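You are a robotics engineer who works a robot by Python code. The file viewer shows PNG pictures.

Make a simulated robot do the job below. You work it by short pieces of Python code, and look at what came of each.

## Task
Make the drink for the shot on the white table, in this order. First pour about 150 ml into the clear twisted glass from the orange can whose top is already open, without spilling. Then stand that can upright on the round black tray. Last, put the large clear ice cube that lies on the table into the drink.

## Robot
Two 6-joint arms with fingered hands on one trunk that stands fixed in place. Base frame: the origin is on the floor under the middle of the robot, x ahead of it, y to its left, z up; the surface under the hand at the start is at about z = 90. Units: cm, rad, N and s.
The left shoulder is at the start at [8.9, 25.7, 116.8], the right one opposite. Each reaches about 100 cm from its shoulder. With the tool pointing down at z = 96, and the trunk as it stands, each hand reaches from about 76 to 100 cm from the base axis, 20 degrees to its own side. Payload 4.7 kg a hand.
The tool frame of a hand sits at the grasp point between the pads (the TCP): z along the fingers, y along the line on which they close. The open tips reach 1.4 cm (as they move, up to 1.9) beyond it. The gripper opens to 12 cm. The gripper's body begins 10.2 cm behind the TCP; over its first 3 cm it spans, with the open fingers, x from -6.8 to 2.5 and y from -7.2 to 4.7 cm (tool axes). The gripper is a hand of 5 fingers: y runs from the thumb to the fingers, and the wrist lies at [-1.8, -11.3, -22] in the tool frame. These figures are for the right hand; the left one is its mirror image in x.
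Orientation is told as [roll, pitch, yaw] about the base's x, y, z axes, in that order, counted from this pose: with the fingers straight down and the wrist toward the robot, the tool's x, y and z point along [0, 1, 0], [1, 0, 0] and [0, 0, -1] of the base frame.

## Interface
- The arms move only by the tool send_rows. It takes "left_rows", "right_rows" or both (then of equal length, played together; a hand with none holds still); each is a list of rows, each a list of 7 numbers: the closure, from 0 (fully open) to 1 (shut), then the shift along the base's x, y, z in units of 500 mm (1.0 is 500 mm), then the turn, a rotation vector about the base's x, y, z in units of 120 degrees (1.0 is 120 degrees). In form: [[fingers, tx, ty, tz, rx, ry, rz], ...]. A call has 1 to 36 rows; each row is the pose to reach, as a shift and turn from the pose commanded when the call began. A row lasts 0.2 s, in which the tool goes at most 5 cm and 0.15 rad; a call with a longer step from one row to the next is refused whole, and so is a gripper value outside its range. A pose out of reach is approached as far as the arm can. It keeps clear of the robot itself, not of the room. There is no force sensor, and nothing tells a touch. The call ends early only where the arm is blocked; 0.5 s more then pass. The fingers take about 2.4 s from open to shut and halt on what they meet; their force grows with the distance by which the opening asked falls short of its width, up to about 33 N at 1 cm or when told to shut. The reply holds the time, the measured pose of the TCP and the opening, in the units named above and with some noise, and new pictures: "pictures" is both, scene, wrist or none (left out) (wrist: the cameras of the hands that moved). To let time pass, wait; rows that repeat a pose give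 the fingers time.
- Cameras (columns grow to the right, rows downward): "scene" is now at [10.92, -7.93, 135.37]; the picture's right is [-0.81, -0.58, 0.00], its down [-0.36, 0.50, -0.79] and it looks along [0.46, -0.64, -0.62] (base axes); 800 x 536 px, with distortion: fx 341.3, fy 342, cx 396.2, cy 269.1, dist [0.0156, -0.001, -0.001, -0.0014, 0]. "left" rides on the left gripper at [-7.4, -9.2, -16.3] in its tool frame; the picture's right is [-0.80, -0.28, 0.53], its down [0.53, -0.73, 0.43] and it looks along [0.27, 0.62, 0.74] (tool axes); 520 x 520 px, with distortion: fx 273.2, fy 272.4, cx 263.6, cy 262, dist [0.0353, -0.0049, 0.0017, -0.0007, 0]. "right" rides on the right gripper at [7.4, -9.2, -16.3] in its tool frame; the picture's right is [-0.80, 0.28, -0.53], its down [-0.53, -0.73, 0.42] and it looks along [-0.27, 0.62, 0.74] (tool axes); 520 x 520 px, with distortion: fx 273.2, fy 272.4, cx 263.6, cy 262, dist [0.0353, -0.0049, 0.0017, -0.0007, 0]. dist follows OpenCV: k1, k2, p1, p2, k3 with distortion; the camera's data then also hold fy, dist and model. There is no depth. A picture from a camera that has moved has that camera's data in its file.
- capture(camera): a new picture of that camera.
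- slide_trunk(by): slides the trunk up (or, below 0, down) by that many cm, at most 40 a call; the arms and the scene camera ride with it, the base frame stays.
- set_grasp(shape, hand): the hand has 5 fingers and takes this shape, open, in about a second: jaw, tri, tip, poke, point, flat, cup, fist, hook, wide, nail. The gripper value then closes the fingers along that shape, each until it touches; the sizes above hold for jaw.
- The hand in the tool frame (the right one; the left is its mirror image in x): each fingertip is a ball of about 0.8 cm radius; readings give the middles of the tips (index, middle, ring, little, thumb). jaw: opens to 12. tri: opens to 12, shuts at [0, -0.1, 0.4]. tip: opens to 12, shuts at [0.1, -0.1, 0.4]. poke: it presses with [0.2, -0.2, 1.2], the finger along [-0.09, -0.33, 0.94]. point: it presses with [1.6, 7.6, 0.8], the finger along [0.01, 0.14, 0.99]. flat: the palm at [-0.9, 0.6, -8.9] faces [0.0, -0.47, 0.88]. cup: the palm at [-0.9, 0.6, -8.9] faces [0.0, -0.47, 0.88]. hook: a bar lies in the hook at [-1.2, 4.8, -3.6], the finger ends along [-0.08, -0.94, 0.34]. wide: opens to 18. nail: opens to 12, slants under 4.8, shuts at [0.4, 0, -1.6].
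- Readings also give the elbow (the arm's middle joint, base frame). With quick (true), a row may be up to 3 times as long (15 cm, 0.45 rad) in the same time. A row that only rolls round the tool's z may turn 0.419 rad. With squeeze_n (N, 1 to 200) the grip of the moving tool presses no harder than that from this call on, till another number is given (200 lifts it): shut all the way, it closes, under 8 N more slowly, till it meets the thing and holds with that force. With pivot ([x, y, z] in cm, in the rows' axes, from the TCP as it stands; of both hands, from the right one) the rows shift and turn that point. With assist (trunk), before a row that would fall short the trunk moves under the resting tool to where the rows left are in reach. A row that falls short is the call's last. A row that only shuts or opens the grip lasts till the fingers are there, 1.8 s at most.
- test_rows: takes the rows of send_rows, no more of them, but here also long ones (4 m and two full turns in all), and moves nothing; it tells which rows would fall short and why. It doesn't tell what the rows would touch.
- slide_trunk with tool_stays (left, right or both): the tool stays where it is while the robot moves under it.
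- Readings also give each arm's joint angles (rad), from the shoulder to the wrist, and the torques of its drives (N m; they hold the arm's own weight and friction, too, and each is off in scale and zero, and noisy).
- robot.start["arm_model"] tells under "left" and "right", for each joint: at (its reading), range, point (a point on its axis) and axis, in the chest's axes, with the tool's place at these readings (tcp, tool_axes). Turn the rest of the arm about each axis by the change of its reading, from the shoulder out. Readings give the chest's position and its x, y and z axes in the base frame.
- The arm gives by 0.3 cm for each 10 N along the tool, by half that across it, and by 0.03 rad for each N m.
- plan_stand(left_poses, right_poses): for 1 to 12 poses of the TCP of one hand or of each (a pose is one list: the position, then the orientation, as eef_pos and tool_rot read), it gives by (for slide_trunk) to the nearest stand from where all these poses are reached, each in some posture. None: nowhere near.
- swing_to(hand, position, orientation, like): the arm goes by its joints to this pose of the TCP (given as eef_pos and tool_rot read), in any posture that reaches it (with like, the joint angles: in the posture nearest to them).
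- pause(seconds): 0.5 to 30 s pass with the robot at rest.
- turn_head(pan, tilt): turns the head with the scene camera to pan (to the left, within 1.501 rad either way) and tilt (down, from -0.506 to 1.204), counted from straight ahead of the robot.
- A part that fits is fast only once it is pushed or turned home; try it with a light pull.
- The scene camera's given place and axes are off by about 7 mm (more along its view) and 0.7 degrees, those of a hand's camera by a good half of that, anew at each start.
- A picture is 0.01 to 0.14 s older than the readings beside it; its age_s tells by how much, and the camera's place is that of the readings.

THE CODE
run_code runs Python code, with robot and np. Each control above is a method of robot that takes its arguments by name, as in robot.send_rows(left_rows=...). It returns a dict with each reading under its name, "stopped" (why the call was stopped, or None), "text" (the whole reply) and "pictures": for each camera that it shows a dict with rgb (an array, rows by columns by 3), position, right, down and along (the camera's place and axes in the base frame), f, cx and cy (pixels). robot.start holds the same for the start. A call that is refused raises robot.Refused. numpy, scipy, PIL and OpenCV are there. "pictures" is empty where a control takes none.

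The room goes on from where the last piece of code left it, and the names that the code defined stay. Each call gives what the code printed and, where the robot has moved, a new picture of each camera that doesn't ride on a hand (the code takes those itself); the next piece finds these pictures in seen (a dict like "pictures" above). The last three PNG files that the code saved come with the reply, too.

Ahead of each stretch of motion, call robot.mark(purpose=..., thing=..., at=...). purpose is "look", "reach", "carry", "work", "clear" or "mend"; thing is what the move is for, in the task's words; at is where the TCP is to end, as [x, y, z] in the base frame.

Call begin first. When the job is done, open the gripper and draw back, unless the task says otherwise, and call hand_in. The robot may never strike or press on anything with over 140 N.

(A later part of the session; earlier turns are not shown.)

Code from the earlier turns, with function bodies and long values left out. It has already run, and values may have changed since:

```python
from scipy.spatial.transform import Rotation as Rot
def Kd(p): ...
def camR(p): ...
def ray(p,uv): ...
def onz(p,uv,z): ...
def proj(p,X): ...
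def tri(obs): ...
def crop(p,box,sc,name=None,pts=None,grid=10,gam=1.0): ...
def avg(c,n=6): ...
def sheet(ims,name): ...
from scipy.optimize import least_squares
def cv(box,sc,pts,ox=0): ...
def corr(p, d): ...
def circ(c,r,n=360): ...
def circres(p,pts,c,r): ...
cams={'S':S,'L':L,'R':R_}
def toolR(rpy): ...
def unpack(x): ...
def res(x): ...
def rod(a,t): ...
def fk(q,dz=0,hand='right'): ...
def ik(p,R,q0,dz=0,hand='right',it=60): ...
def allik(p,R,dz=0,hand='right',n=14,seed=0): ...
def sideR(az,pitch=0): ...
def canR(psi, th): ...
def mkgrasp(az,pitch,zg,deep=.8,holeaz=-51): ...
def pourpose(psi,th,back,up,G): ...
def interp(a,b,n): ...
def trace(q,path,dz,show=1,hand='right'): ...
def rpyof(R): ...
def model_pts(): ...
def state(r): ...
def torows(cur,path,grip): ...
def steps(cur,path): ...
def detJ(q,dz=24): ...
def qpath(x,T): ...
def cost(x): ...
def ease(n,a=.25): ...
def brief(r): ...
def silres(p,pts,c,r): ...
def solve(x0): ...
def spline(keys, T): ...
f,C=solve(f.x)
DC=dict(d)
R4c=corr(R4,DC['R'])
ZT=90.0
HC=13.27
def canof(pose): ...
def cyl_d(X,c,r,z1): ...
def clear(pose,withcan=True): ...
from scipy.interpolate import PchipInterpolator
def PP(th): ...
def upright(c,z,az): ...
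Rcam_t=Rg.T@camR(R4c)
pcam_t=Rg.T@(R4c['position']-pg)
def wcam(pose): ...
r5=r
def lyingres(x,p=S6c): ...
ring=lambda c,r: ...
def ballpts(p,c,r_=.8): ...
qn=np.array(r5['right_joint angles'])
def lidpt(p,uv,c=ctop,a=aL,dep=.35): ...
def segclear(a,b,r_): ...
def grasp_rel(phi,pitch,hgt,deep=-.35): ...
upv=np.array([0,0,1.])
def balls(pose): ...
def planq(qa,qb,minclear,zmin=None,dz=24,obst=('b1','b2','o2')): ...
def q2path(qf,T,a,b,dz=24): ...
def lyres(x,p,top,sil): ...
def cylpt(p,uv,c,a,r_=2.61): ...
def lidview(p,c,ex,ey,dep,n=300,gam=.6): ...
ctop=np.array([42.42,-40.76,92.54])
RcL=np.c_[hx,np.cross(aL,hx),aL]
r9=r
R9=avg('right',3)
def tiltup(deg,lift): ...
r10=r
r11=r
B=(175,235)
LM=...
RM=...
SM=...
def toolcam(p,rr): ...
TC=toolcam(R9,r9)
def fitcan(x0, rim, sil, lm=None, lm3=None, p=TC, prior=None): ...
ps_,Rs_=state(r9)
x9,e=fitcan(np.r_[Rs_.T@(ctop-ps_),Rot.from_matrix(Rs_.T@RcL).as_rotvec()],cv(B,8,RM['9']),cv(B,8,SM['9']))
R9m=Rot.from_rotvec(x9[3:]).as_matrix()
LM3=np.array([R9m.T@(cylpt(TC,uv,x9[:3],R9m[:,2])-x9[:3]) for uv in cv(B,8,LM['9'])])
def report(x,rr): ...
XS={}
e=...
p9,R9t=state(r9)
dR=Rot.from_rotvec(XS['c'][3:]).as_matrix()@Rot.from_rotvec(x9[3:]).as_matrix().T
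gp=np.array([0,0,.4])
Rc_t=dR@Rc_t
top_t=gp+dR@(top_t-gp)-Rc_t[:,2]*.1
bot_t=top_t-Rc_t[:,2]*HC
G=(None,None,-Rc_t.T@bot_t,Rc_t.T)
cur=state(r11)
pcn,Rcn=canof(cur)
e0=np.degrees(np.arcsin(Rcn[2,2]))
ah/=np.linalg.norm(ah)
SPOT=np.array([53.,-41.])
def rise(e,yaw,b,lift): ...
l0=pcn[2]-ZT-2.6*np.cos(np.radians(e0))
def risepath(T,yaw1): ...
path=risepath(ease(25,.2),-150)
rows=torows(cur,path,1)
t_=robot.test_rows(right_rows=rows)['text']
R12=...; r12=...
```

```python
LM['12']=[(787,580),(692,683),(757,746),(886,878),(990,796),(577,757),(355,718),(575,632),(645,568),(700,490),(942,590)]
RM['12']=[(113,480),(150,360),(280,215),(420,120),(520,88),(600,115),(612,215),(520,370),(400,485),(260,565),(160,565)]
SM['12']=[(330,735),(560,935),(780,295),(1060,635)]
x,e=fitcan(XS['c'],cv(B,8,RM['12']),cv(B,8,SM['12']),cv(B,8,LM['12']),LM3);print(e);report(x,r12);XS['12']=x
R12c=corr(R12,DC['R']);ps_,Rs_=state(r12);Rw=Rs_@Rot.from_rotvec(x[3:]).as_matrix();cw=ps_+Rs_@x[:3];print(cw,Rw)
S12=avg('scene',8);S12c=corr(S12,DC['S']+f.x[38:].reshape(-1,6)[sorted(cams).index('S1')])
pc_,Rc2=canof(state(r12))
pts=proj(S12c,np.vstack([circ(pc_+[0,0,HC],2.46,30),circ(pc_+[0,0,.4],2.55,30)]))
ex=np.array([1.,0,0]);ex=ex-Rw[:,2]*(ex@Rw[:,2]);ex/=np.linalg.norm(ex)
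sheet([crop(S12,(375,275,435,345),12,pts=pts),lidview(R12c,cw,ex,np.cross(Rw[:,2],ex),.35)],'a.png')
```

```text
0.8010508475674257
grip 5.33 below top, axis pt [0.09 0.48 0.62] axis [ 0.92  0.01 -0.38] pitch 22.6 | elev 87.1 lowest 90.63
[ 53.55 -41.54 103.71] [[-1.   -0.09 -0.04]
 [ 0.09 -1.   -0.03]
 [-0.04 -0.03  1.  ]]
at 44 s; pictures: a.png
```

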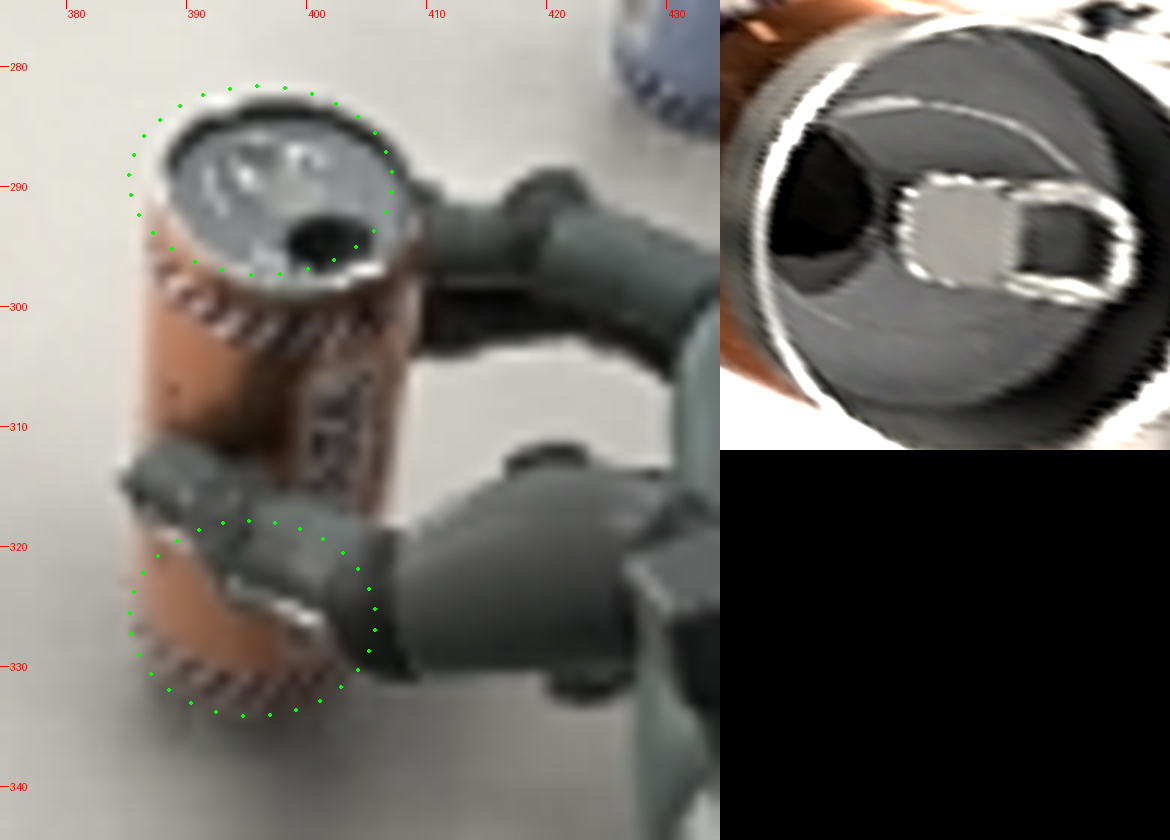

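```python
s_top=cv((375,275),12,[(160,165),(200,115),(290,95),(380,130),(412,210),(380,272),(290,288),(190,240)])
w_top=cv(B,8,RM['12'])
def both(c):
    return circres(S12c,s_top,c,2.46)+[.5*v for v in circres(R12c,w_top,c,2.46)]
g=least_squares(both,cw);print('top',g.x, 'tri',tri([(S12c,(398.2,290.5)),(R12c,tuple(proj(R12c,cw)[0]))]),'model',pc_+Rc2[:,2]*HC)
dR=Rot.from_rotvec(XS['12'][3:]).as_matrix()@Rot.from_rotvec(XS['c'][3:]).as_matrix().T
Rc_t=dR@Rc_t;top_t=gp+dR@(top_t-gp);bot_t=top_t-Rc_t[:,2]*HC
G=(None,None,-Rc_t.T@bot_t,Rc_t.T);print(G[2])
cur=state(r12);pcn,Rcn=canof(cur);h0=np.degrees(np.arctan2(Rcn[1,0],Rcn[0,0]));print(pcn,h0,pcn+Rcn[:,2]*HC)
keys=[cur,upright(SPOT,90.9,h0-25),upright(SPOT,90.75,105),upright(SPOT,90.0,99)]
T=ease(14,.25)
path=[upright(pcn[:2]+(SPOT-pcn[:2])*t,pcn[2]+(89.97-pcn[2])*max(0,(t-.85)/.15),h0+(99-h0)*min(1,t/.96)) for t in T]
path=[(p_,Rot.from_rotvec(Rot.from_matrix(cur[1]@upright(SPOT,0,h0)[1].T).as_rotvec()*max(0,1-3*t)).as_matrix()@R) for (p_,R),t in zip(path,T)]
print(steps(cur,path).max(0))
qs=trace(np.array(r12['right_joint angles']),path,24,0);print(qs[-1],clear(path[-1]),fk(qs[-1],24)[2][[3,5]])
rows=torows(cur,path,1);print(robot.test_rows(right_rows=rows)['text'])
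```

```text
top [ 52.85 -41.34 104.02] tri (array([ 52.76, -41.24, 104.11]), [0.02, 0.02]) model [ 53.17 -40.95 104.29]
[0.11 0.13 7.52]
[ 53.49 -40.74  91.02] 174.83765653119713 [ 52.91 -41.15 104.27]
[0.52 0.12]
[ 0.25 -0.16  0.    1.65 -1.49 -1.86  2.64] b1 14.4 b2 15.8 o2 34.4 gl 27.3 ice 25.3 tab 0.2 [[ 19.98 -19.48  97.27]
 [ 51.9  -17.03 104.25]]
right hand would fall short: row 7, 8, 9, 10, 11, 12, 13, 14 (row 7: the arm would meet the robot's body; short by 0.0 cm and 0.07 rad; the last pose is in reach with the trunk moved by -15.0 cm; with assist the robot looks for a place from which the rows are in reach)
right fingertips at the last pose, as now bent (base frame): [[50.9, -43.0, 98.2], [50.3, -42.4, 96.3], [49.0, -33.5, 97.7], [48.6, -32.5, 96.6], [55.5, -39.6, 97.3]]
at 44 s; pictures: scene
```

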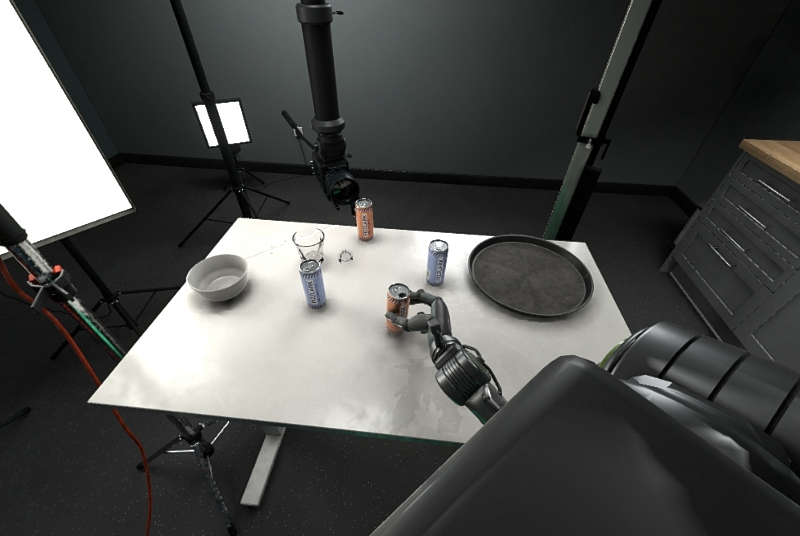

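```python
def setpath(spot,hole1,n=15,zend=90.15):
    T=ease(n,.25);spot=np.array(spot,float)
    path=[upright(pcn[:2]+(spot-pcn[:2])*min(1,t/.55),pcn[2]+(zend-pcn[2])*max(0,(t-.85)/.15),h0+(hole1-h0)*min(1,t/.96)) for t in T]
    return [(p_,Rot.from_rotvec(Rot.from_matrix(cur[1]@upright(spot,0,h0)[1].T).as_rotvec()*max(0,1-3*t)).as_matrix()@R) for (p_,R),t in zip(path,T)]
for spot in ([52,-45],[52,-47],[51,-49],[54,-46]):
    path=setpath(spot,99);qs=trace(np.array(r12['right_joint angles']),path,24,0)
    print(spot,'min j2',np.min(np.array(qs)[:,1]).round(2),qs[-1],clear(path[-1]),np.round(segclear(*fk(qs[-1],24)[2][[3,5]],5.5),1));print('  ',robot.test_rows(right_rows=torows(cur,path,1))['text'].split('\n')[0])
    orb=[(np.r_[spot,97.2],sideR(a,22)) for a in range(-55,70,10)];qo=trace(qs[-1],orb,24,0)
    print('  j5',np.array(qo)[:,4],'\n  j6',np.array(qo)[:,5],clear(orb[-1],False))
```

```text
[52, -45] min j2 -0.11 [ 0.22 -0.08  0.    1.71 -1.41 -1.86  2.61] b1 15.6 b2 12.4 o2 33.6 gl 28.4 ice 25.5 tab 0.4 [16.1  4.7]
   every row is in reach
  j5 [-1.4  -1.36 -1.27 -1.14 -0.97 -0.78 -0.59 -0.41 -0.22  0.02  0.5   1.38  1.93] 
  j6 [-1.77 -1.58 -1.4  -1.24 -1.11 -1.   -0.89 -0.76 -0.61 -0.44 -0.29 -0.27 -0.42] b1 20.2 b2 5.2 o2 29.1 gl 28.1 ice 22.7 tab 2.3
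[52, -47] min j2 -0.05 [ 0.21 -0.03  0.    1.71 -1.37 -1.87  2.61] b1 15.0 b2 10.7 o2 32.9 gl 28.7 ice 25.2 tab 0.4 [15.5  4.1]
   every row is in reach
  j5 [-1.36 -1.31 -1.22 -1.09 -0.92 -0.75 -0.57 -0.4  -0.22  0.02  0.56  1.58  2.05] 
  j6 [-1.78 -1.59 -1.42 -1.27 -1.14 -1.02 -0.9  -0.75 -0.58 -0.4  -0.24 -0.25 -0.44] b1 21.6 b2 3.4 o2 28.7 gl 28.8 ice 23.0 tab 2.3
[51, -49] min j2 -0.0 [ 0.19  0.01  0.    1.75 -1.33 -1.87  2.6 ] b1 15.4 b2 9.5 o2 33.3 gl 30.0 ice 26.1 tab 0.4 [15.9  3.7]
   every row is in reach
  j5 [-1.31 -1.26 -1.17 -1.04 -0.88 -0.71 -0.55 -0.4  -0.25 -0.03  0.62  1.84  2.2 ] 
  j6 [-1.78 -1.6  -1.43 -1.29 -1.16 -1.03 -0.89 -0.73 -0.55 -0.35 -0.18 -0.23 -0.45] b1 23.7 b2 2.4 o2 29.4 gl 30.5 ice 24.5 tab 2.3
[54, -46] min j2 -0.06 [ 0.26 -0.04  0.    1.65 -1.37 -1.88  2.63] b1 13.4 b2 10.7 o2 31.4 gl 26.5 ice 23.4 tab 0.4 [13.9  4.2]
   every row is in reach
  j5 [-1.36 -1.32 -1.24 -1.11 -0.95 -0.76 -0.58 -0.39 -0.2   0.06  0.57  1.44  1.94] 
  j6 [-1.79 -1.6  -1.43 -1.27 -1.14 -1.03 -0.91 -0.77 -0.61 -0.43 -0.29 -0.29 -0.45] b1 19.5 b2 3.5 o2 27.0 gl 26.6 ice 20.9 tab 2.3
at 44 s; pictures: scene
```

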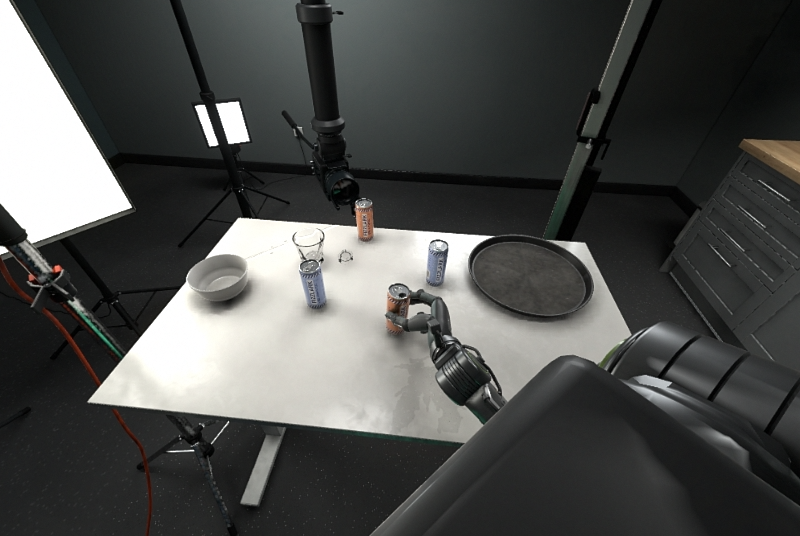

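```python
SPOT=np.array([52,-45.3])
path=setpath(SPOT,98,16,90.1);print(steps(cur,path).max(0))
rows=torows(cur,path,1);t_=robot.test_rows(right_rows=rows)['text'];print(t_)
if t_.startswith('every'):
    r=robot.send_rows(right_rows=rows);brief(r);r13=r;cmd=path[-1];print(cmd[0],rpyof(cmd[1]))
    R13=avg('right',3);crop(R13,(175,235,315,365),8,'a.png',gam=.7,pts=cv(B,8,LM['12']+RM['12']));crop(R13,(0,0,520,520),2,'b.png',grid=20,gam=.8)
    print(canof(state(r)))
```

```text
[0.66 0.11]
every row is in reach
right fingertips at the last pose, as now bent (base frame): [[49.9, -47.3, 98.3], [49.2, -46.6, 96.4], [48.1, -37.7, 97.8], [47.7, -36.7, 96.7], [54.5, -44.0, 97.4]]
t 47.8 stopped None 
 pos [51.86, -45.17, 97.79] rot [1.176, -0.012, -2.623] w 3.86 
 q [0.216, -0.072, 0.0, 1.712, -1.415, -1.874, 2.611] 
 tau [15.85, 0.32, -0.87, 8.69, -1.47, 0.1, 0.0] elb [19.01, -23.08, 96.76] chest [0.63, -0.17, 137.59] 
 tips [[1.0, 2.64, 0.51], [-1.15, 2.89, 0.44], [-3.0, -0.54, -7.81], [-4.35, -0.66, -8.47], [-0.05, -2.99, 0.4]]
["right joints allow a turn about the tool's z of: [0.349, -4.538]"]
[ 51.86 -45.21  97.62] [ 1.17 -0.01 -2.62]
(array([ 52.01, -45.28,  90.27]), array([[-0.14, -0.99, -0.  ],
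       [ 0.99, -0.14,  0.  ],
       [-0.  , -0.  ,  1.  ]]))
at 48 s; pictures: scene, a.png, b.png
```

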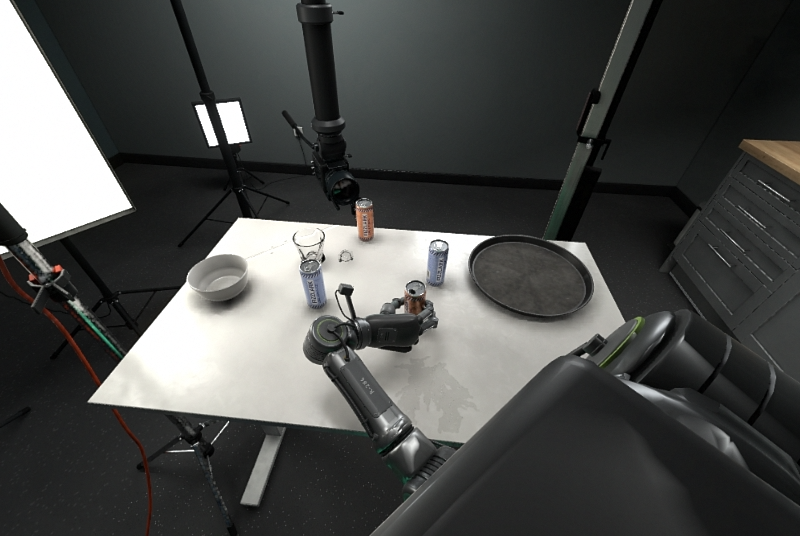

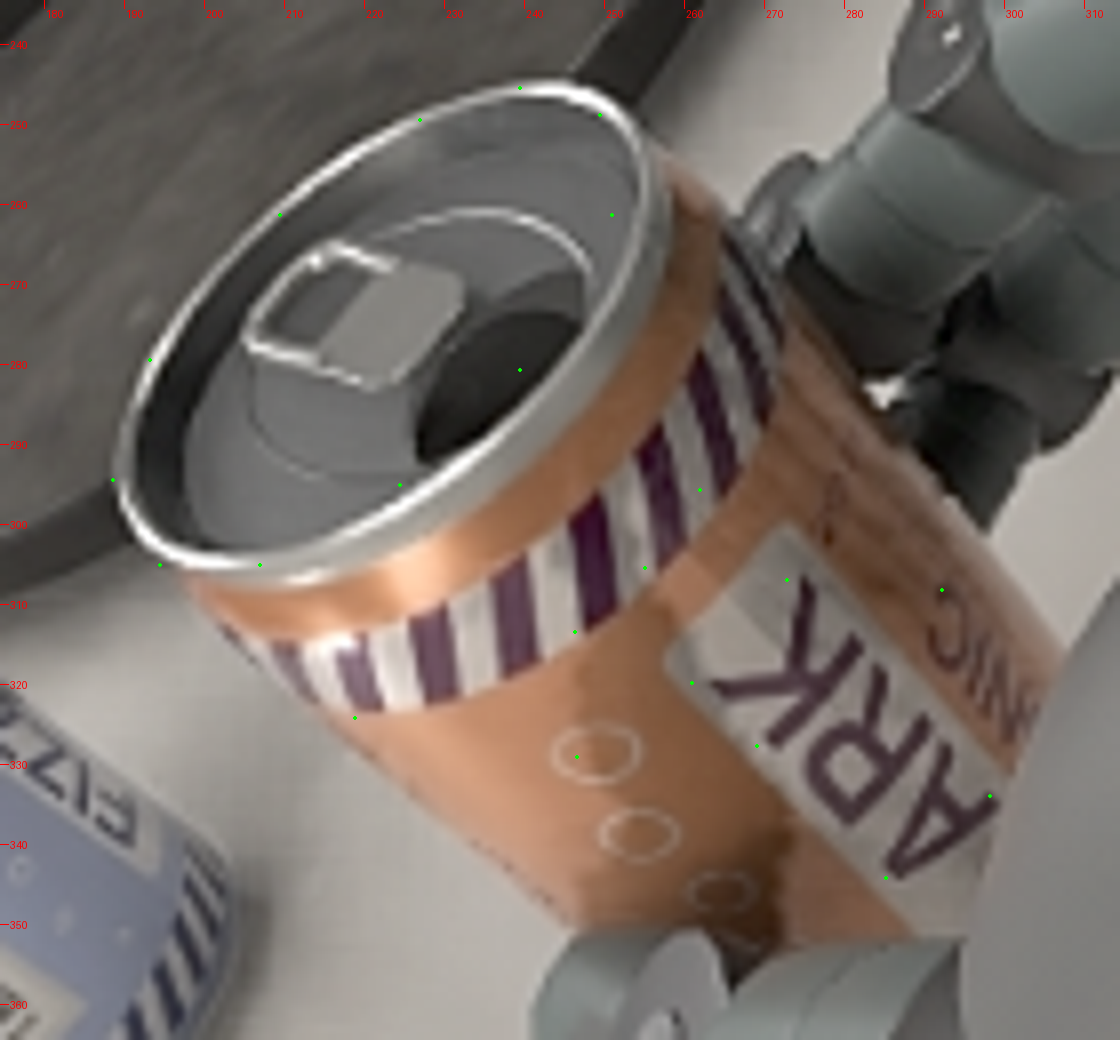

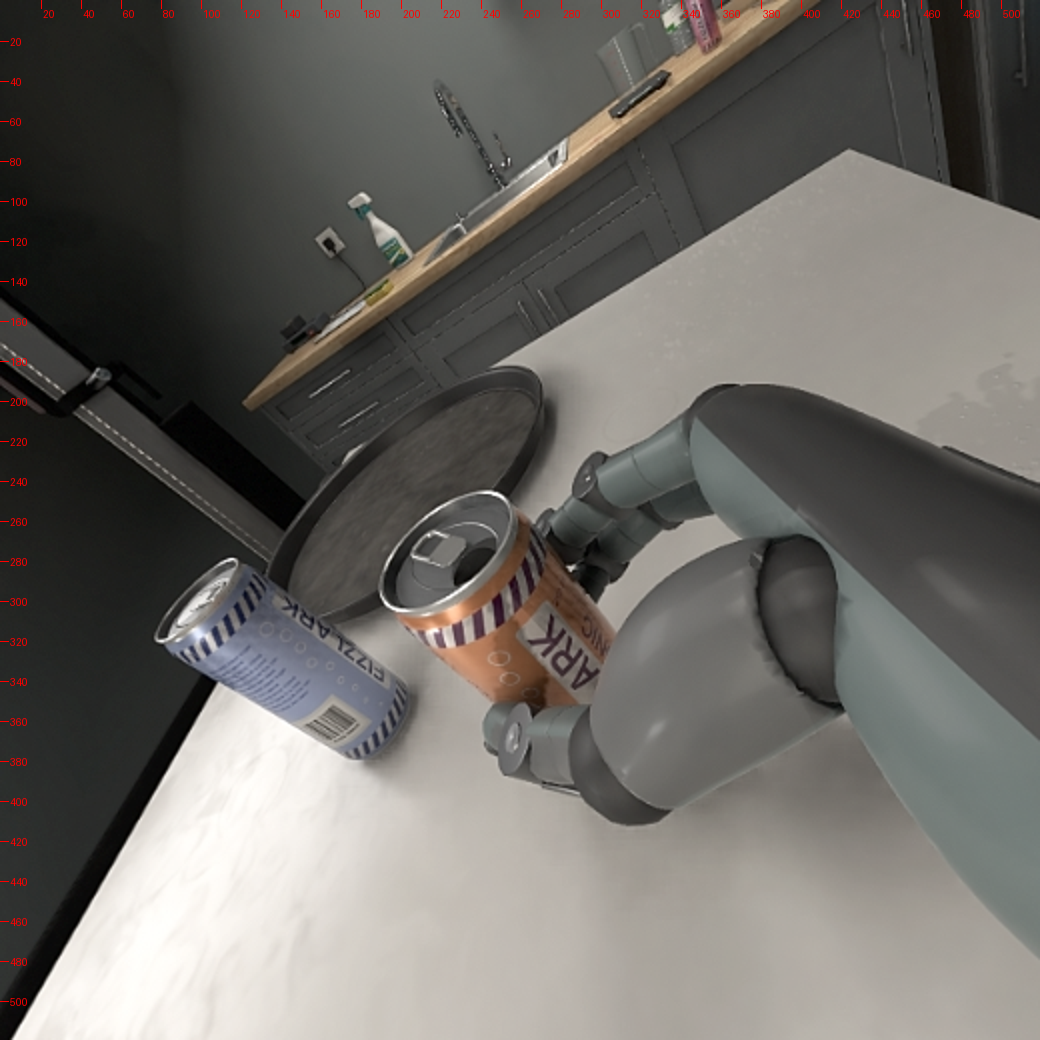

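```python
r=robot.send_rows(right_rows=[[.12,0,0,0,0,0,0]]);brief(r);r14=r
R14=avg('right',4);S14=avg('scene',8);R14c=corr(R14,DC['R']);S14c=corr(S14,DC['S']+f.x[38:].reshape(-1,6)[sorted(cams).index('S1')])
crop(R14,(175,235,315,365),8,'a.png',gam=.7,pts=proj(R14c,circ([52,-45.3,103.27],2.46,40)));crop(S14,(390,270,445,325),14,'b.png',pts=proj(S14c,circ([52,-45.3,103.27],2.46,30)))
```

```text
t 50.1 stopped None 
 pos [51.81, -45.28, 97.69] rot [1.172, -0.012, -2.62] w 10.47 
 q [0.215, -0.072, 0.0, 1.712, -1.414, -1.874, 2.609] 
 tau [17.0, 1.17, -1.02, 8.78, -1.77, 0.31, 0.06] elb [19.04, -23.3, 96.52] chest [0.65, -0.16, 137.58] 
 tips [[0.99, 6.17, 0.53], [-0.94, 6.07, 0.5], [-3.06, -0.86, -6.62], [-4.34, -1.05, -7.41], [0.03, -6.19, 0.34]]
["right joints allow a turn about the tool's z of: [0.349, -4.538]"]
at 50 s; pictures: scene, a.png, b.png
```

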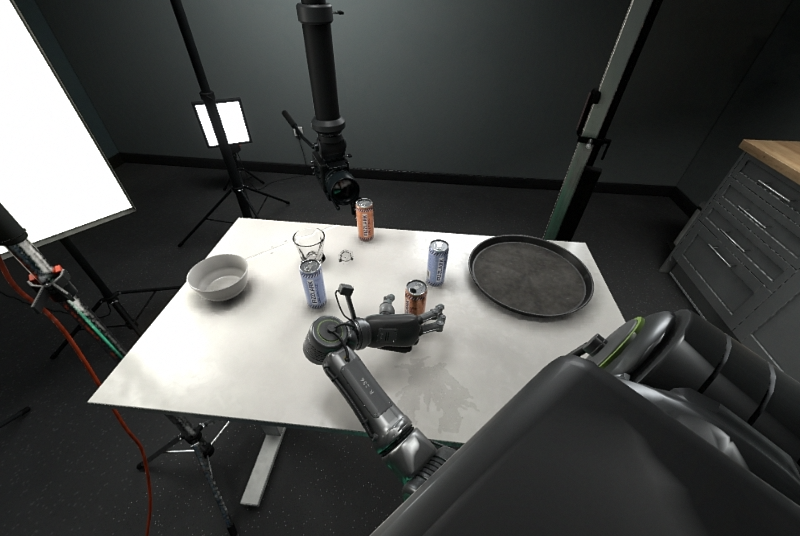

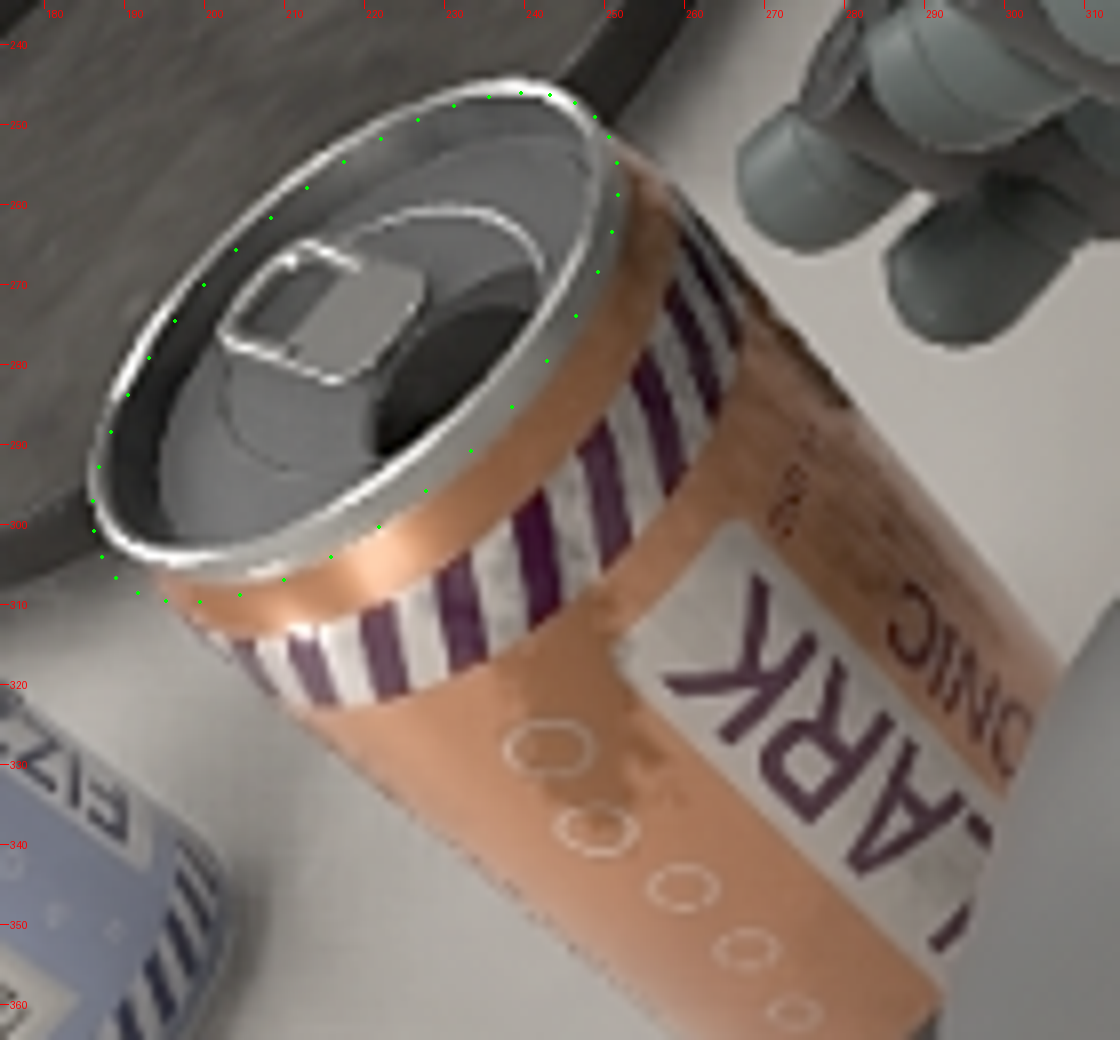

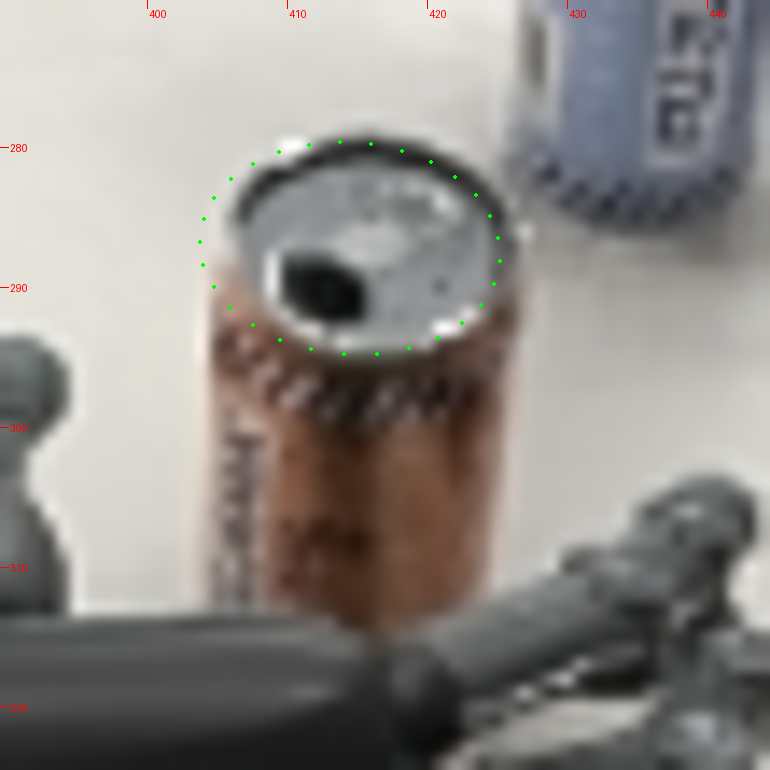

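```python
w14=cv(B,8,[(95,470),(130,370),(250,215),(400,110),(510,84),(585,115),(585,220),(500,365),(380,480),(240,558),(140,550)])
s14=cv((390,270),14,[(222,225),(290,148),(370,130),(470,160),(523,235),(450,328),(360,352),(265,315)])
g=least_squares(lambda c:circres(S14c,s14,c,2.44)+[.5*v for v in circres(R14c,w14,c,2.44)],[52,-45.4,103.3]);print('both',g.x)
g2=least_squares(lambda c:circres(R14c,w14,[c[0],c[1],103.25],c[2]),[52,-45.4,2.44]);print('wrist, known height',g2.x)
can2=(g.x[:2]+g2.x[:2])/2
sheet([lidview(R14c,np.r_[g2.x[:2],103.25],np.array([1.,0,0]),np.array([0,1.,0]),.3),lidview(S14c,g.x,np.array([1.,0,0]),np.array([0,1.,0]),.3)],'a.png')
cur=state(r14)
def orbpose(az,pitch,z,deep=-.35): 
    R=sideR(az,pitch);return (np.r_[can2,z]+R[:,2]*deep,R)
az0=np.degrees(np.arctan2(cur[1][1,2],cur[1][0,2]));print(az0)
T=ease(24,.2);azs=az0+(66-az0)*T
pf=PchipInterpolator([az0,10,35,52,66],[22.8,25,27,22,11]);zf=PchipInterpolator([az0,20,66],[97.7,97.9,97.1])
path=[orbpose(a,float(pf(a)),float(zf(a))) for a in azs];print(steps(cur,path).max(0))
qs=trace(np.array(r14['right_joint angles']),path,24,0)
for pp,q in list(zip(path,qs))[1::2]: print(pp[0],q,clear(pp,False),np.round(segclear(*fk(q,24)[2][[3,5]],5.5),1))
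print(robot.test_rows(right_rows=torows(cur,path,.12))['text'])
```

```text
both [ 51.88 -45.73 103.25]
wrist, known height [ 51.87 -45.71   2.39]
-60.40464908348332
[0.25 0.12]
[ 51.69 -45.45  97.87] [ 0.18 -0.08  0.    1.76 -1.39 -1.8   2.58] b1 16.9 b2 13.0 o2 33.7 gl 28.9 ice 25.9 tab 3.0 [17.4  4.9]
[ 51.65 -45.49  97.92] [ 0.09 -0.09  0.    1.88 -1.35 -1.62  2.5 ] b1 18.1 b2 12.5 o2 34.2 gl 29.6 ice 26.4 tab 3.1 [20.9  5.6]
[ 51.61 -45.54  97.98] [-0.02 -0.08  0.    2.   -1.23 -1.41  2.39] b1 18.9 b2 11.8 o2 34.9 gl 30.5 ice 27.0 tab 3.2 [25.2  6.4]
[ 51.57 -45.6   98.01] [-0.11 -0.02  0.    2.1  -1.04 -1.25  2.28] b1 19.9 b2 11.2 o2 35.6 gl 31.1 ice 27.6 tab 3.2 [29.   6.8]
[ 51.56 -45.67  98.03] [-0.19  0.1   0.    2.17 -0.81 -1.12  2.19] b1 20.7 b2 10.2 o2 34.9 gl 31.8 ice 28.3 tab 3.3 [32.1  6.9]
[ 51.55 -45.74  98.04] [-0.26  0.25  0.    2.2  -0.57 -1.01  2.13] b1 21.3 b2 8.8 o2 34.2 gl 32.5 ice 28.4 tab 3.3 [31.   6.9]
[ 51.57 -45.8   98.05] [-0.31  0.43  0.    2.2  -0.34 -0.86  2.1 ] b1 22.0 b2 7.6 o2 33.6 gl 32.3 ice 27.7 tab 3.4 [29.4  7.5]
[ 51.59 -45.87  98.03] [-0.33  0.61  0.    2.15 -0.1  -0.69  2.02] b1 22.7 b2 6.8 o2 32.6 gl 31.6 ice 27.0 tab 3.5 [27.3  9.3]
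[ 51.63 -45.92  97.86] [-0.35  0.75  0.    2.06  0.21 -0.45  1.82] b1 22.4 b2 6.0 o2 31.3 gl 30.9 ice 26.0 tab 3.3 [25.  10.6]
[ 51.67 -45.98  97.57] [-0.33  0.82  0.    1.89  1.17 -0.23  0.93] b1 21.8 b2 4.8 o2 30.0 gl 30.1 ice 24.4 tab 2.7 [22.4  8.7]
[ 51.71 -46.02  97.3 ] [-0.27  0.82  0.    1.71  2.24 -0.39 -0.09] b1 21.4 b2 4.6 o2 29.3 gl 28.8 ice 23.2 tab 2.0 [20.3  5.9]
[ 51.73 -46.03  97.17] [-0.23  0.81  0.    1.6   2.42 -0.54 -0.25] b1 21.2 b2 4.7 o2 29.0 gl 28.1 ice 22.7 tab 1.5 [19.3  4.1]
every row is in reach
right fingertips at the last pose, as now bent (base frame): [[57.6, -47.9, 97.9], [57.4, -48.2, 95.9], [48.1, -52.1, 95.3], [47.5, -53.0, 94.2], [46.2, -43.2, 97.0]]
at 50 s; pictures: scene, a.png
```

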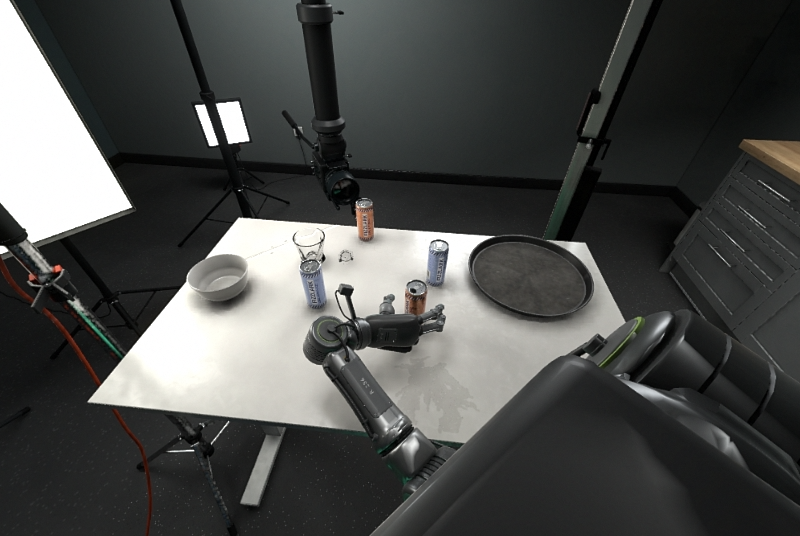

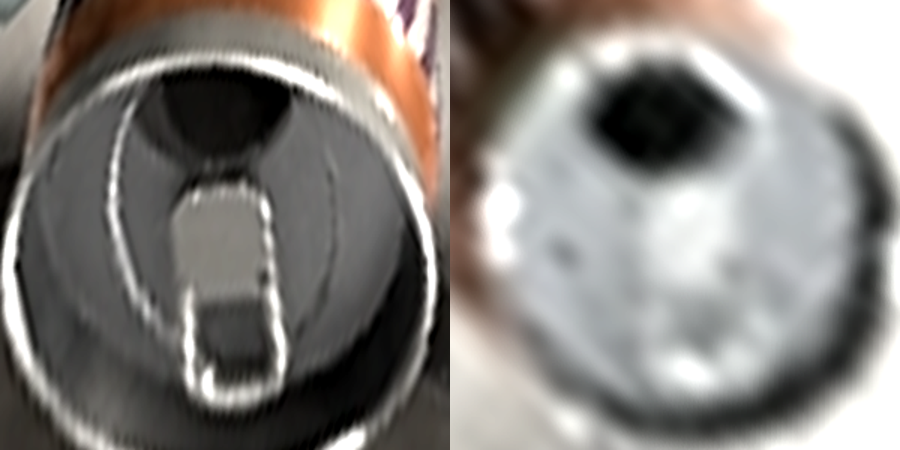

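```python
T=ease(25,.22);azs=az0+(64-az0)*T
pf=PchipInterpolator([az0,10,38,54,64],[22.8,25,27,23,11]);zf=PchipInterpolator([az0,20,50,64],[97.7,97.9,97.8,97.05])
path=[orbpose(a,float(pf(a)),float(zf(a)),-.42) for a in azs];print(steps(cur,path).max(0))
rows=torows(cur,path,np.interp(T,[0,.7,1],[.12,.12,.3]));t_=robot.test_rows(right_rows=rows)['text'];print(t_)
robot.mark(purpose='mend',thing='open orange can, grip anew in line with its hole',at=[float(v) for v in path[-1][0]])
if t_.startswith('every'):
    r=robot.send_rows(right_rows=rows);brief(r);r15=r;cmd=path[-1];print(cmd[0],rpyof(cmd[1]))
    R15=avg('right',4);R15c=corr(R15,DC['R']);crop(R15,(165,235,305,365),8,'a.png',gam=.7,pts=proj(R15c,circ([*can2,103.25],2.42,40)));crop(R15,(0,0,520,520),2,'b.png',grid=20,gam=.8,pts=proj(R15c,circ([*can2,90.4],2.55,40)))
    ps_,Rs_=state(r);print('axis in tool',Rs_.T@(np.r_[can2,ps_[2]]-ps_))
```

```text
[0.27 0.11]
every row is in reach
right fingertips at the last pose, as now bent (base frame): [[57.5, -48.1, 97.9], [57.3, -48.5, 95.9], [47.9, -52.0, 95.3], [47.2, -52.9, 94.2], [46.2, -43.1, 96.9]]
t 56.4 stopped None 
 pos [51.68, -46.02, 96.96] rot [1.379, 0.004, -0.456] w 8.44 
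 q [-0.258, 0.805, 0.0, 1.641, 2.424, -0.48, -0.255] 
 tau [6.41, 19.51, -0.9, 8.26, 0.73, -0.34, 0.06] elb [0.16, -57.37, 108.47] chest [0.36, -0.29, 137.59] 
 tips [[1.1, 4.96, 0.51], [-1.01, 4.97, 0.45], [-2.98, -0.98, -6.47], [-4.25, -0.99, -7.29], [0.03, -5.14, 0.41]]
["right joints allow a turn about the tool's z of: [0.0, -1.92]"]
[ 51.69 -46.09  97.13] [ 1.38  0.   -0.45]
axis in tool [0.07 0.04 0.35]
at 56 s; pictures: scene, a.png, b.png
```

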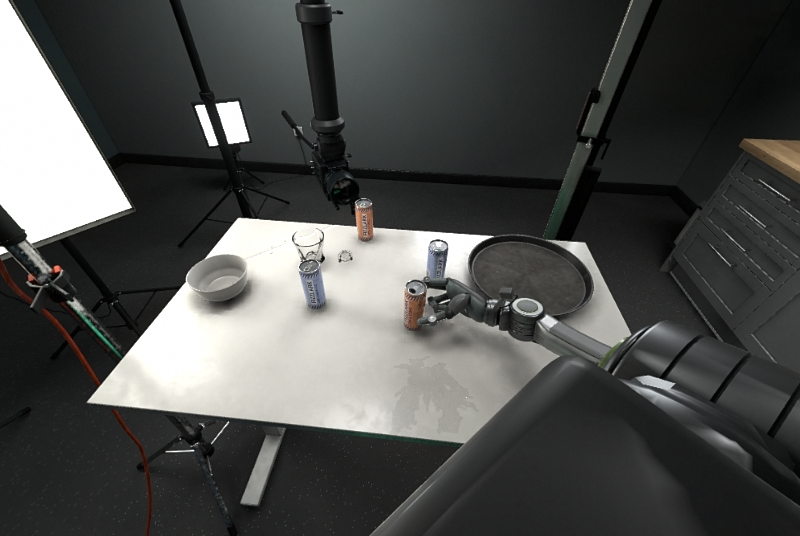

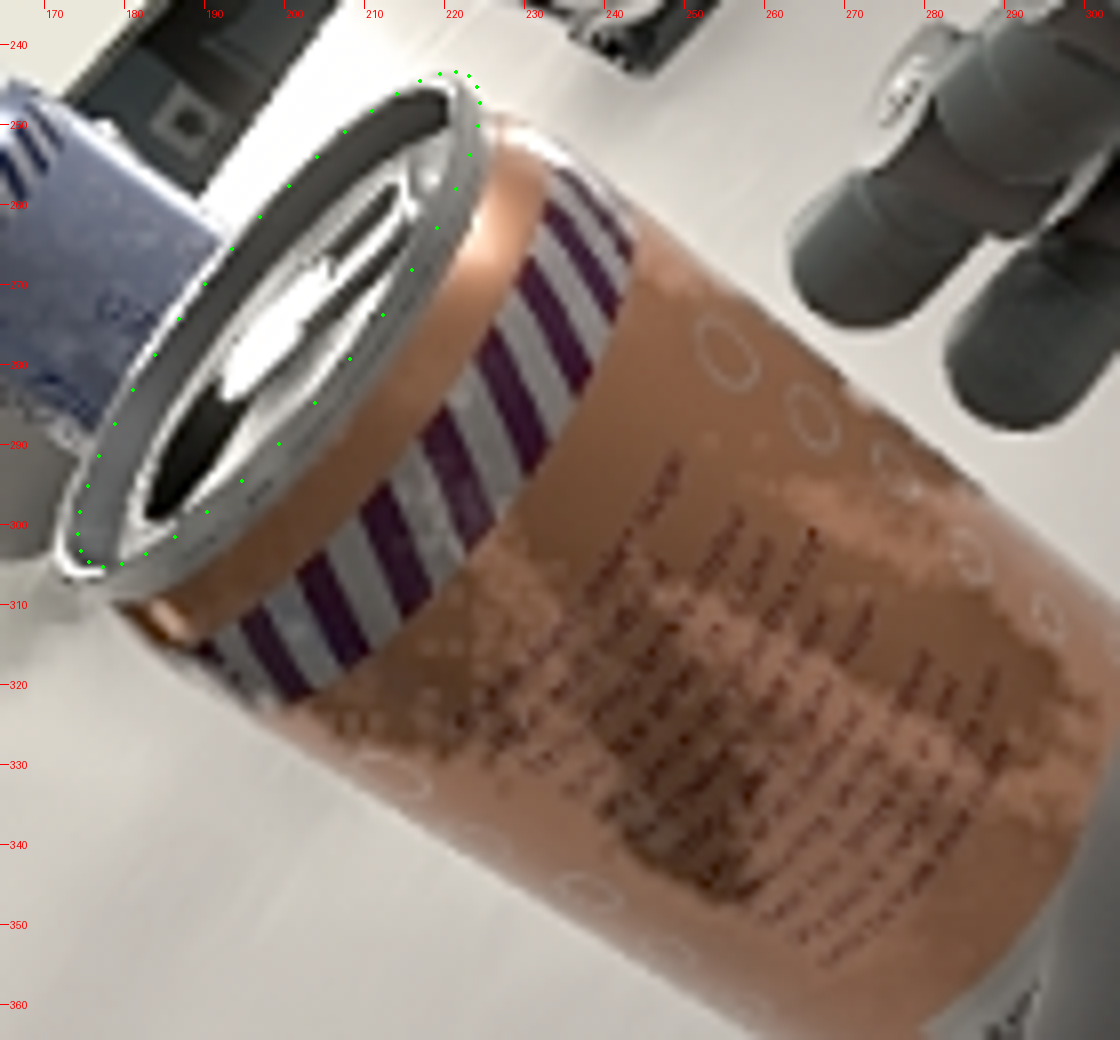

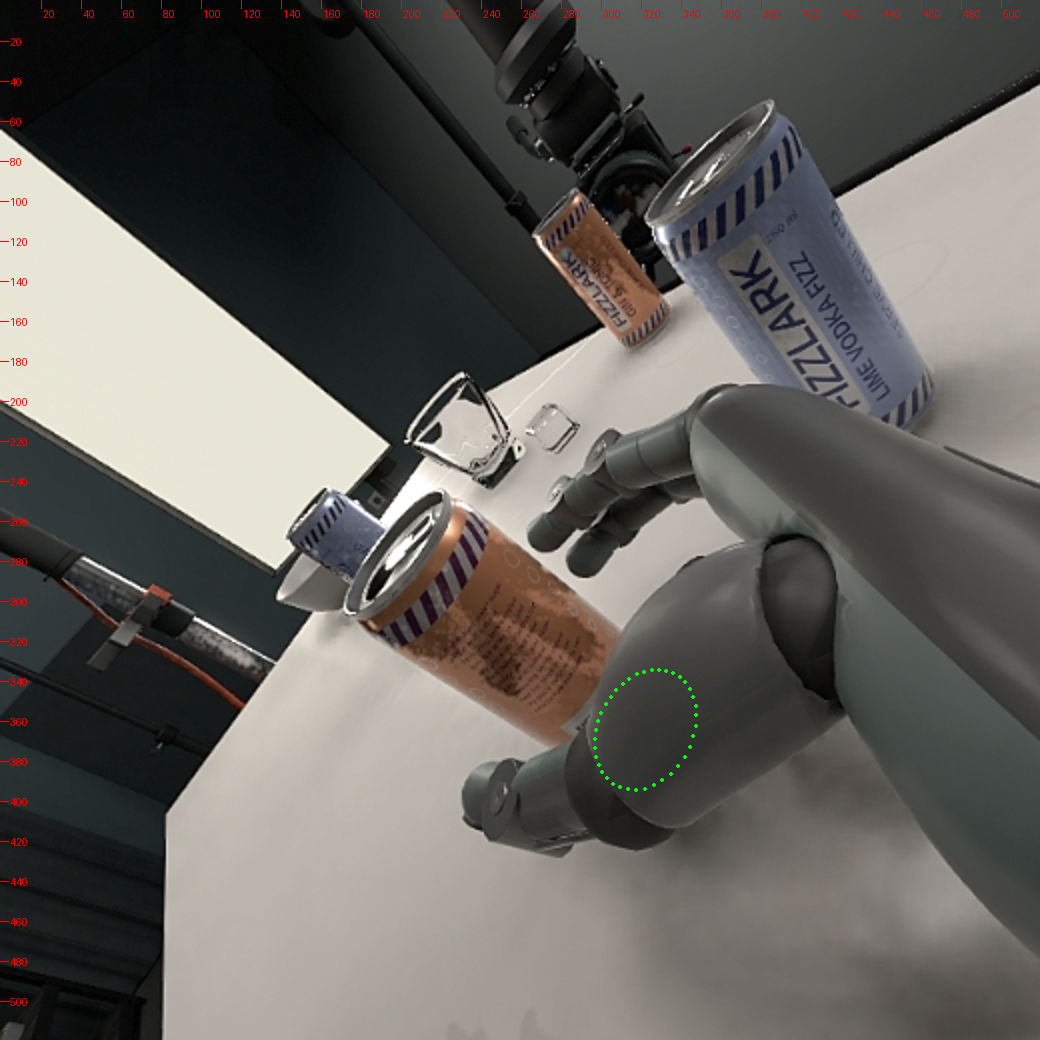

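```python
r=robot.send_rows(right_rows=[[1,0,0,0,0,0,0]],squeeze_n=25);brief(r);r16=r
R16=avg('right',4);R16c=corr(R16,DC['R']);B2=(165,235)
crop(R16,(165,235,305,365),8,'a.png',gam=.7,pts=proj(R16c,circ([*can2,103.25],2.42,40)))
pg,Rg=state(r16);Rc0=canR(96,0);pc0=np.r_[can2,90.0]
G=(pg,Rg,Rc0.T@(pg-pc0),Rc0.T@Rg);print(G[2])
HB=[((1,2.8,.4),1),((-1.2,2.9,.4),1),((-3.2,1.5,-4.5),1.3),((-4.8,1.3,-5.3),1.3),((0,-3,.3),1),((0,-4.6,-2),1.5),((0,-5.2,-5.5),2),((0,-4.5,-10),3.3),((1,4.5,-1.5),1.3),((1,5.6,-4),1.3),((-1.2,5.6,-4),1.3),((-3.3,4.5,-5),1.3),((-5.3,4,-5.5),1.3),((-4.5,2,-9),2.5),((0,2,-9),2.5),((-3.5,-3,-13),3.5),((-1.8,-7,-16.5),4.5),((-1.8,-11.3,-22),6),((7.4,-9.2,-16.3),2.8)]
thk=[0,12,25,35,45,60,75,90];backf=PchipInterpolator(thk,[6.8,4.6,2.6,2.1,2.0,1.9,1.8,1.7]);upf=PchipInterpolator(thk,[11,9.8,7.9,6.4,5.0,3.1,2.1,1.7])
for PSI in (35,45,55):
    print('psi',PSI);q=qn.copy();prev=state(r5)
    for th in (0,12,25,35,45,60,75,88):
        pose=PP(th)
        for pp in interp(prev,pose,8): q,e=ik(*pp,q,24)
        prev=pose;pts=fk(q,24)[2]
        print('  ',th,q,'e%.2f'%e,'wr',pts[5].round(),np.round(segclear(pts[3],pts[5],5.5),1),clear(pose))
```

```text
t 58.8 stopped None 
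 pos [51.72, -46.04, 96.97] rot [1.379, 0.004, -0.456] w 4.01 
 q [-0.258, 0.806, 0.0, 1.641, 2.423, -0.478, -0.253] 
 tau [6.26, 20.03, -0.88, 7.98, 0.67, -0.56, 0.1] elb [0.16, -57.37, 108.47] chest [0.37, -0.3, 137.59] 
 tips [[0.97, 2.78, 0.53], [-1.15, 2.8, 0.39], [-2.91, -0.79, -7.28], [-4.28, -0.85, -8.01], [0.04, -3.19, 0.49]]
["right joints allow a turn about the tool's z of: [0.0, -1.92]"]
[-0.3   0.19  6.97]
psi 35
   0 [ 0.39  0.23  0.    1.49 -0.81 -0.82  2.46] e0.00 wr [ 59. -33. 106.] [6.9 4.8] b1 3.7 b2 14.4 o2 9.5 gl 2.0 ice 3.8 tab 7.2
   12 [ 0.43  0.22  0.    1.49 -0.75 -0.93  2.2 ] e0.00 wr [ 60. -32. 109.] [6.2 5.6] b1 3.1 b2 14.9 o2 9.4 gl 1.9 ice 2.9 tab 6.2
   25 [ 0.48  0.21  0.    1.45 -0.73 -1.03  1.97] e0.00 wr [ 62. -30. 110.] [5.4 6.6] b1 2.4 b2 15.9 o2 9.4 gl 1.4 ice 1.9 tab 5.2
   35 [ 0.52  0.2   0.    1.44 -0.73 -1.11  1.8 ] e0.00 wr [ 63. -30. 111.] [5.5 7.3] b1 2.3 b2 16.1 o2 9.4 gl 1.5 ice 1.5 tab 4.8
   45 [ 0.55  0.2   0.    1.42 -0.74 -1.19  1.63] e0.00 wr [ 64. -29. 112.] [5.7 8. ] b1 2.4 b2 16.5 o2 9.4 gl 1.5 ice 1.7 tab 4.9
   60 [ 0.61  0.18  0.    1.35 -0.79 -1.28  1.41] e0.00 wr [ 67. -27. 114.] [5.9 9.5] b1 2.4 b2 17.8 o2 9.5 gl 1.2 ice 3.2 tab 5.7
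   75 [ 0.69  0.16  0.    1.25 -0.87 -1.37  1.21] e0.00 wr [ 69. -26. 115.] [ 6.9 11.6] b1 3.1 b2 19.2 o2 9.8 gl 1.2 ice 5.3 tab 7.8
   88 [ 0.78  0.14  0.    1.13 -0.95 -1.42  1.05] e0.00 wr [ 72. -24. 116.] [ 7.7 14.1] b1 3.9 b2 20.0 o2 10.3 gl 1.5 ice 7.2 tab 10.3
psi 45
   0 [ 0.37  0.33  0.    1.47 -0.57 -0.65  2.35] e0.00 wr [ 59. -38. 106.] [9.1 5.7] b1 6.2 b2 12.6 o2 7.2 gl 2.0 ice 3.8 tab 7.2
   12 [ 0.41  0.32  0.    1.48 -0.51 -0.76  2.08] e0.00 wr [ 60. -37. 109.] [8.1 6.3] b1 5.7 b2 13.6 o2 7.4 gl 1.9 ice 2.8 tab 6.2
   25 [ 0.46  0.3   0.    1.46 -0.51 -0.88  1.84] e0.00 wr [ 61. -35. 110.] [7. 7.] b1 4.7 b2 14.9 o2 7.7 gl 1.4 ice 1.8 tab 5.2
   35 [ 0.48  0.29  0.    1.46 -0.52 -0.96  1.67] e0.00 wr [ 62. -34. 111.] [6.7 7.5] b1 4.5 b2 15.1 o2 7.8 gl 1.5 ice 1.4 tab 4.8
   45 [ 0.51  0.28  0.    1.45 -0.54 -1.04  1.51] e0.00 wr [ 63. -34. 112.] [6.7 8. ] b1 4.3 b2 15.6 o2 7.8 gl 1.5 ice 1.5 tab 4.9
   60 [ 0.57  0.25  0.    1.4  -0.62 -1.15  1.29] e0.00 wr [ 65. -32. 114.] [6.4 9.1] b1 4.0 b2 17.1 o2 8.0 gl 1.2 ice 2.6 tab 5.7
   75 [ 0.64  0.22  0.    1.33 -0.72 -1.23  1.08] e0.00 wr [ 68. -29. 115.] [ 6.8 10.6] b1 4.1 b2 19.2 o2 8.4 gl 1.2 ice 4.9 tab 7.8
   88 [ 0.71  0.19  0.    1.24 -0.82 -1.28  0.92] e0.00 wr [ 70. -27. 116.] [ 7.4 12.4] b1 4.6 b2 19.8 o2 8.6 gl 1.5 ice 7.1 tab 10.3
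psi 55
   0 [ 0.38  0.43  0.    1.39 -0.27 -0.46  2.15] e0.00 wr [ 59. -44. 106.] [9.6 7.4] b1 8.6 b2 9.0 o2 5.0 gl 2.0 ice 3.8 tab 7.2
   12 [ 0.41  0.42  0.    1.42 -0.23 -0.59  1.9 ] e0.00 wr [ 60. -42. 109.] [10.6  7.8] b1 7.8 b2 10.9 o2 5.1 gl 1.9 ice 2.8 tab 6.2
   25 [ 0.45  0.39  0.    1.42 -0.25 -0.72  1.68] e0.00 wr [ 61. -40. 110.] [9.2 8.2] b1 7.1 b2 13.0 o2 5.4 gl 1.4 ice 1.8 tab 5.2
   35 [ 0.47  0.38  0.    1.43 -0.28 -0.81  1.52] e0.00 wr [ 62. -39. 111.] [8.8 8.5] b1 6.8 b2 13.7 o2 5.7 gl 1.5 ice 1.4 tab 4.8
   45 [ 0.5   0.37  0.    1.43 -0.32 -0.89  1.38] e0.00 wr [ 63. -38. 112.] [8.4 8.8] b1 6.6 b2 14.5 o2 5.9 gl 1.5 ice 1.5 tab 4.9
   60 [ 0.54  0.33  0.    1.41 -0.41 -1.    1.16] e0.00 wr [ 64. -36. 114.] [7.7 9.4] b1 6.0 b2 16.4 o2 6.1 gl 1.2 ice 2.4 tab 5.7
   75 [ 0.6   0.29  0.    1.37 -0.54 -1.09  0.96] e0.00 wr [ 66. -33. 115.] [ 7.4 10.4] b1 5.6 b2 19.3 o2 6.1 gl 1.2 ice 4.8 tab 7.8
   88 [ 0.66  0.25  0.    1.31 -0.66 -1.15  0.79] e0.00 wr [ 68. -30. 116.] [ 7.6 11.5] b1 5.5 b2 20.0 o2 6.1 gl 1.5 ice 7.0 tab 10.3
at 59 s; pictures: scene, a.png
```

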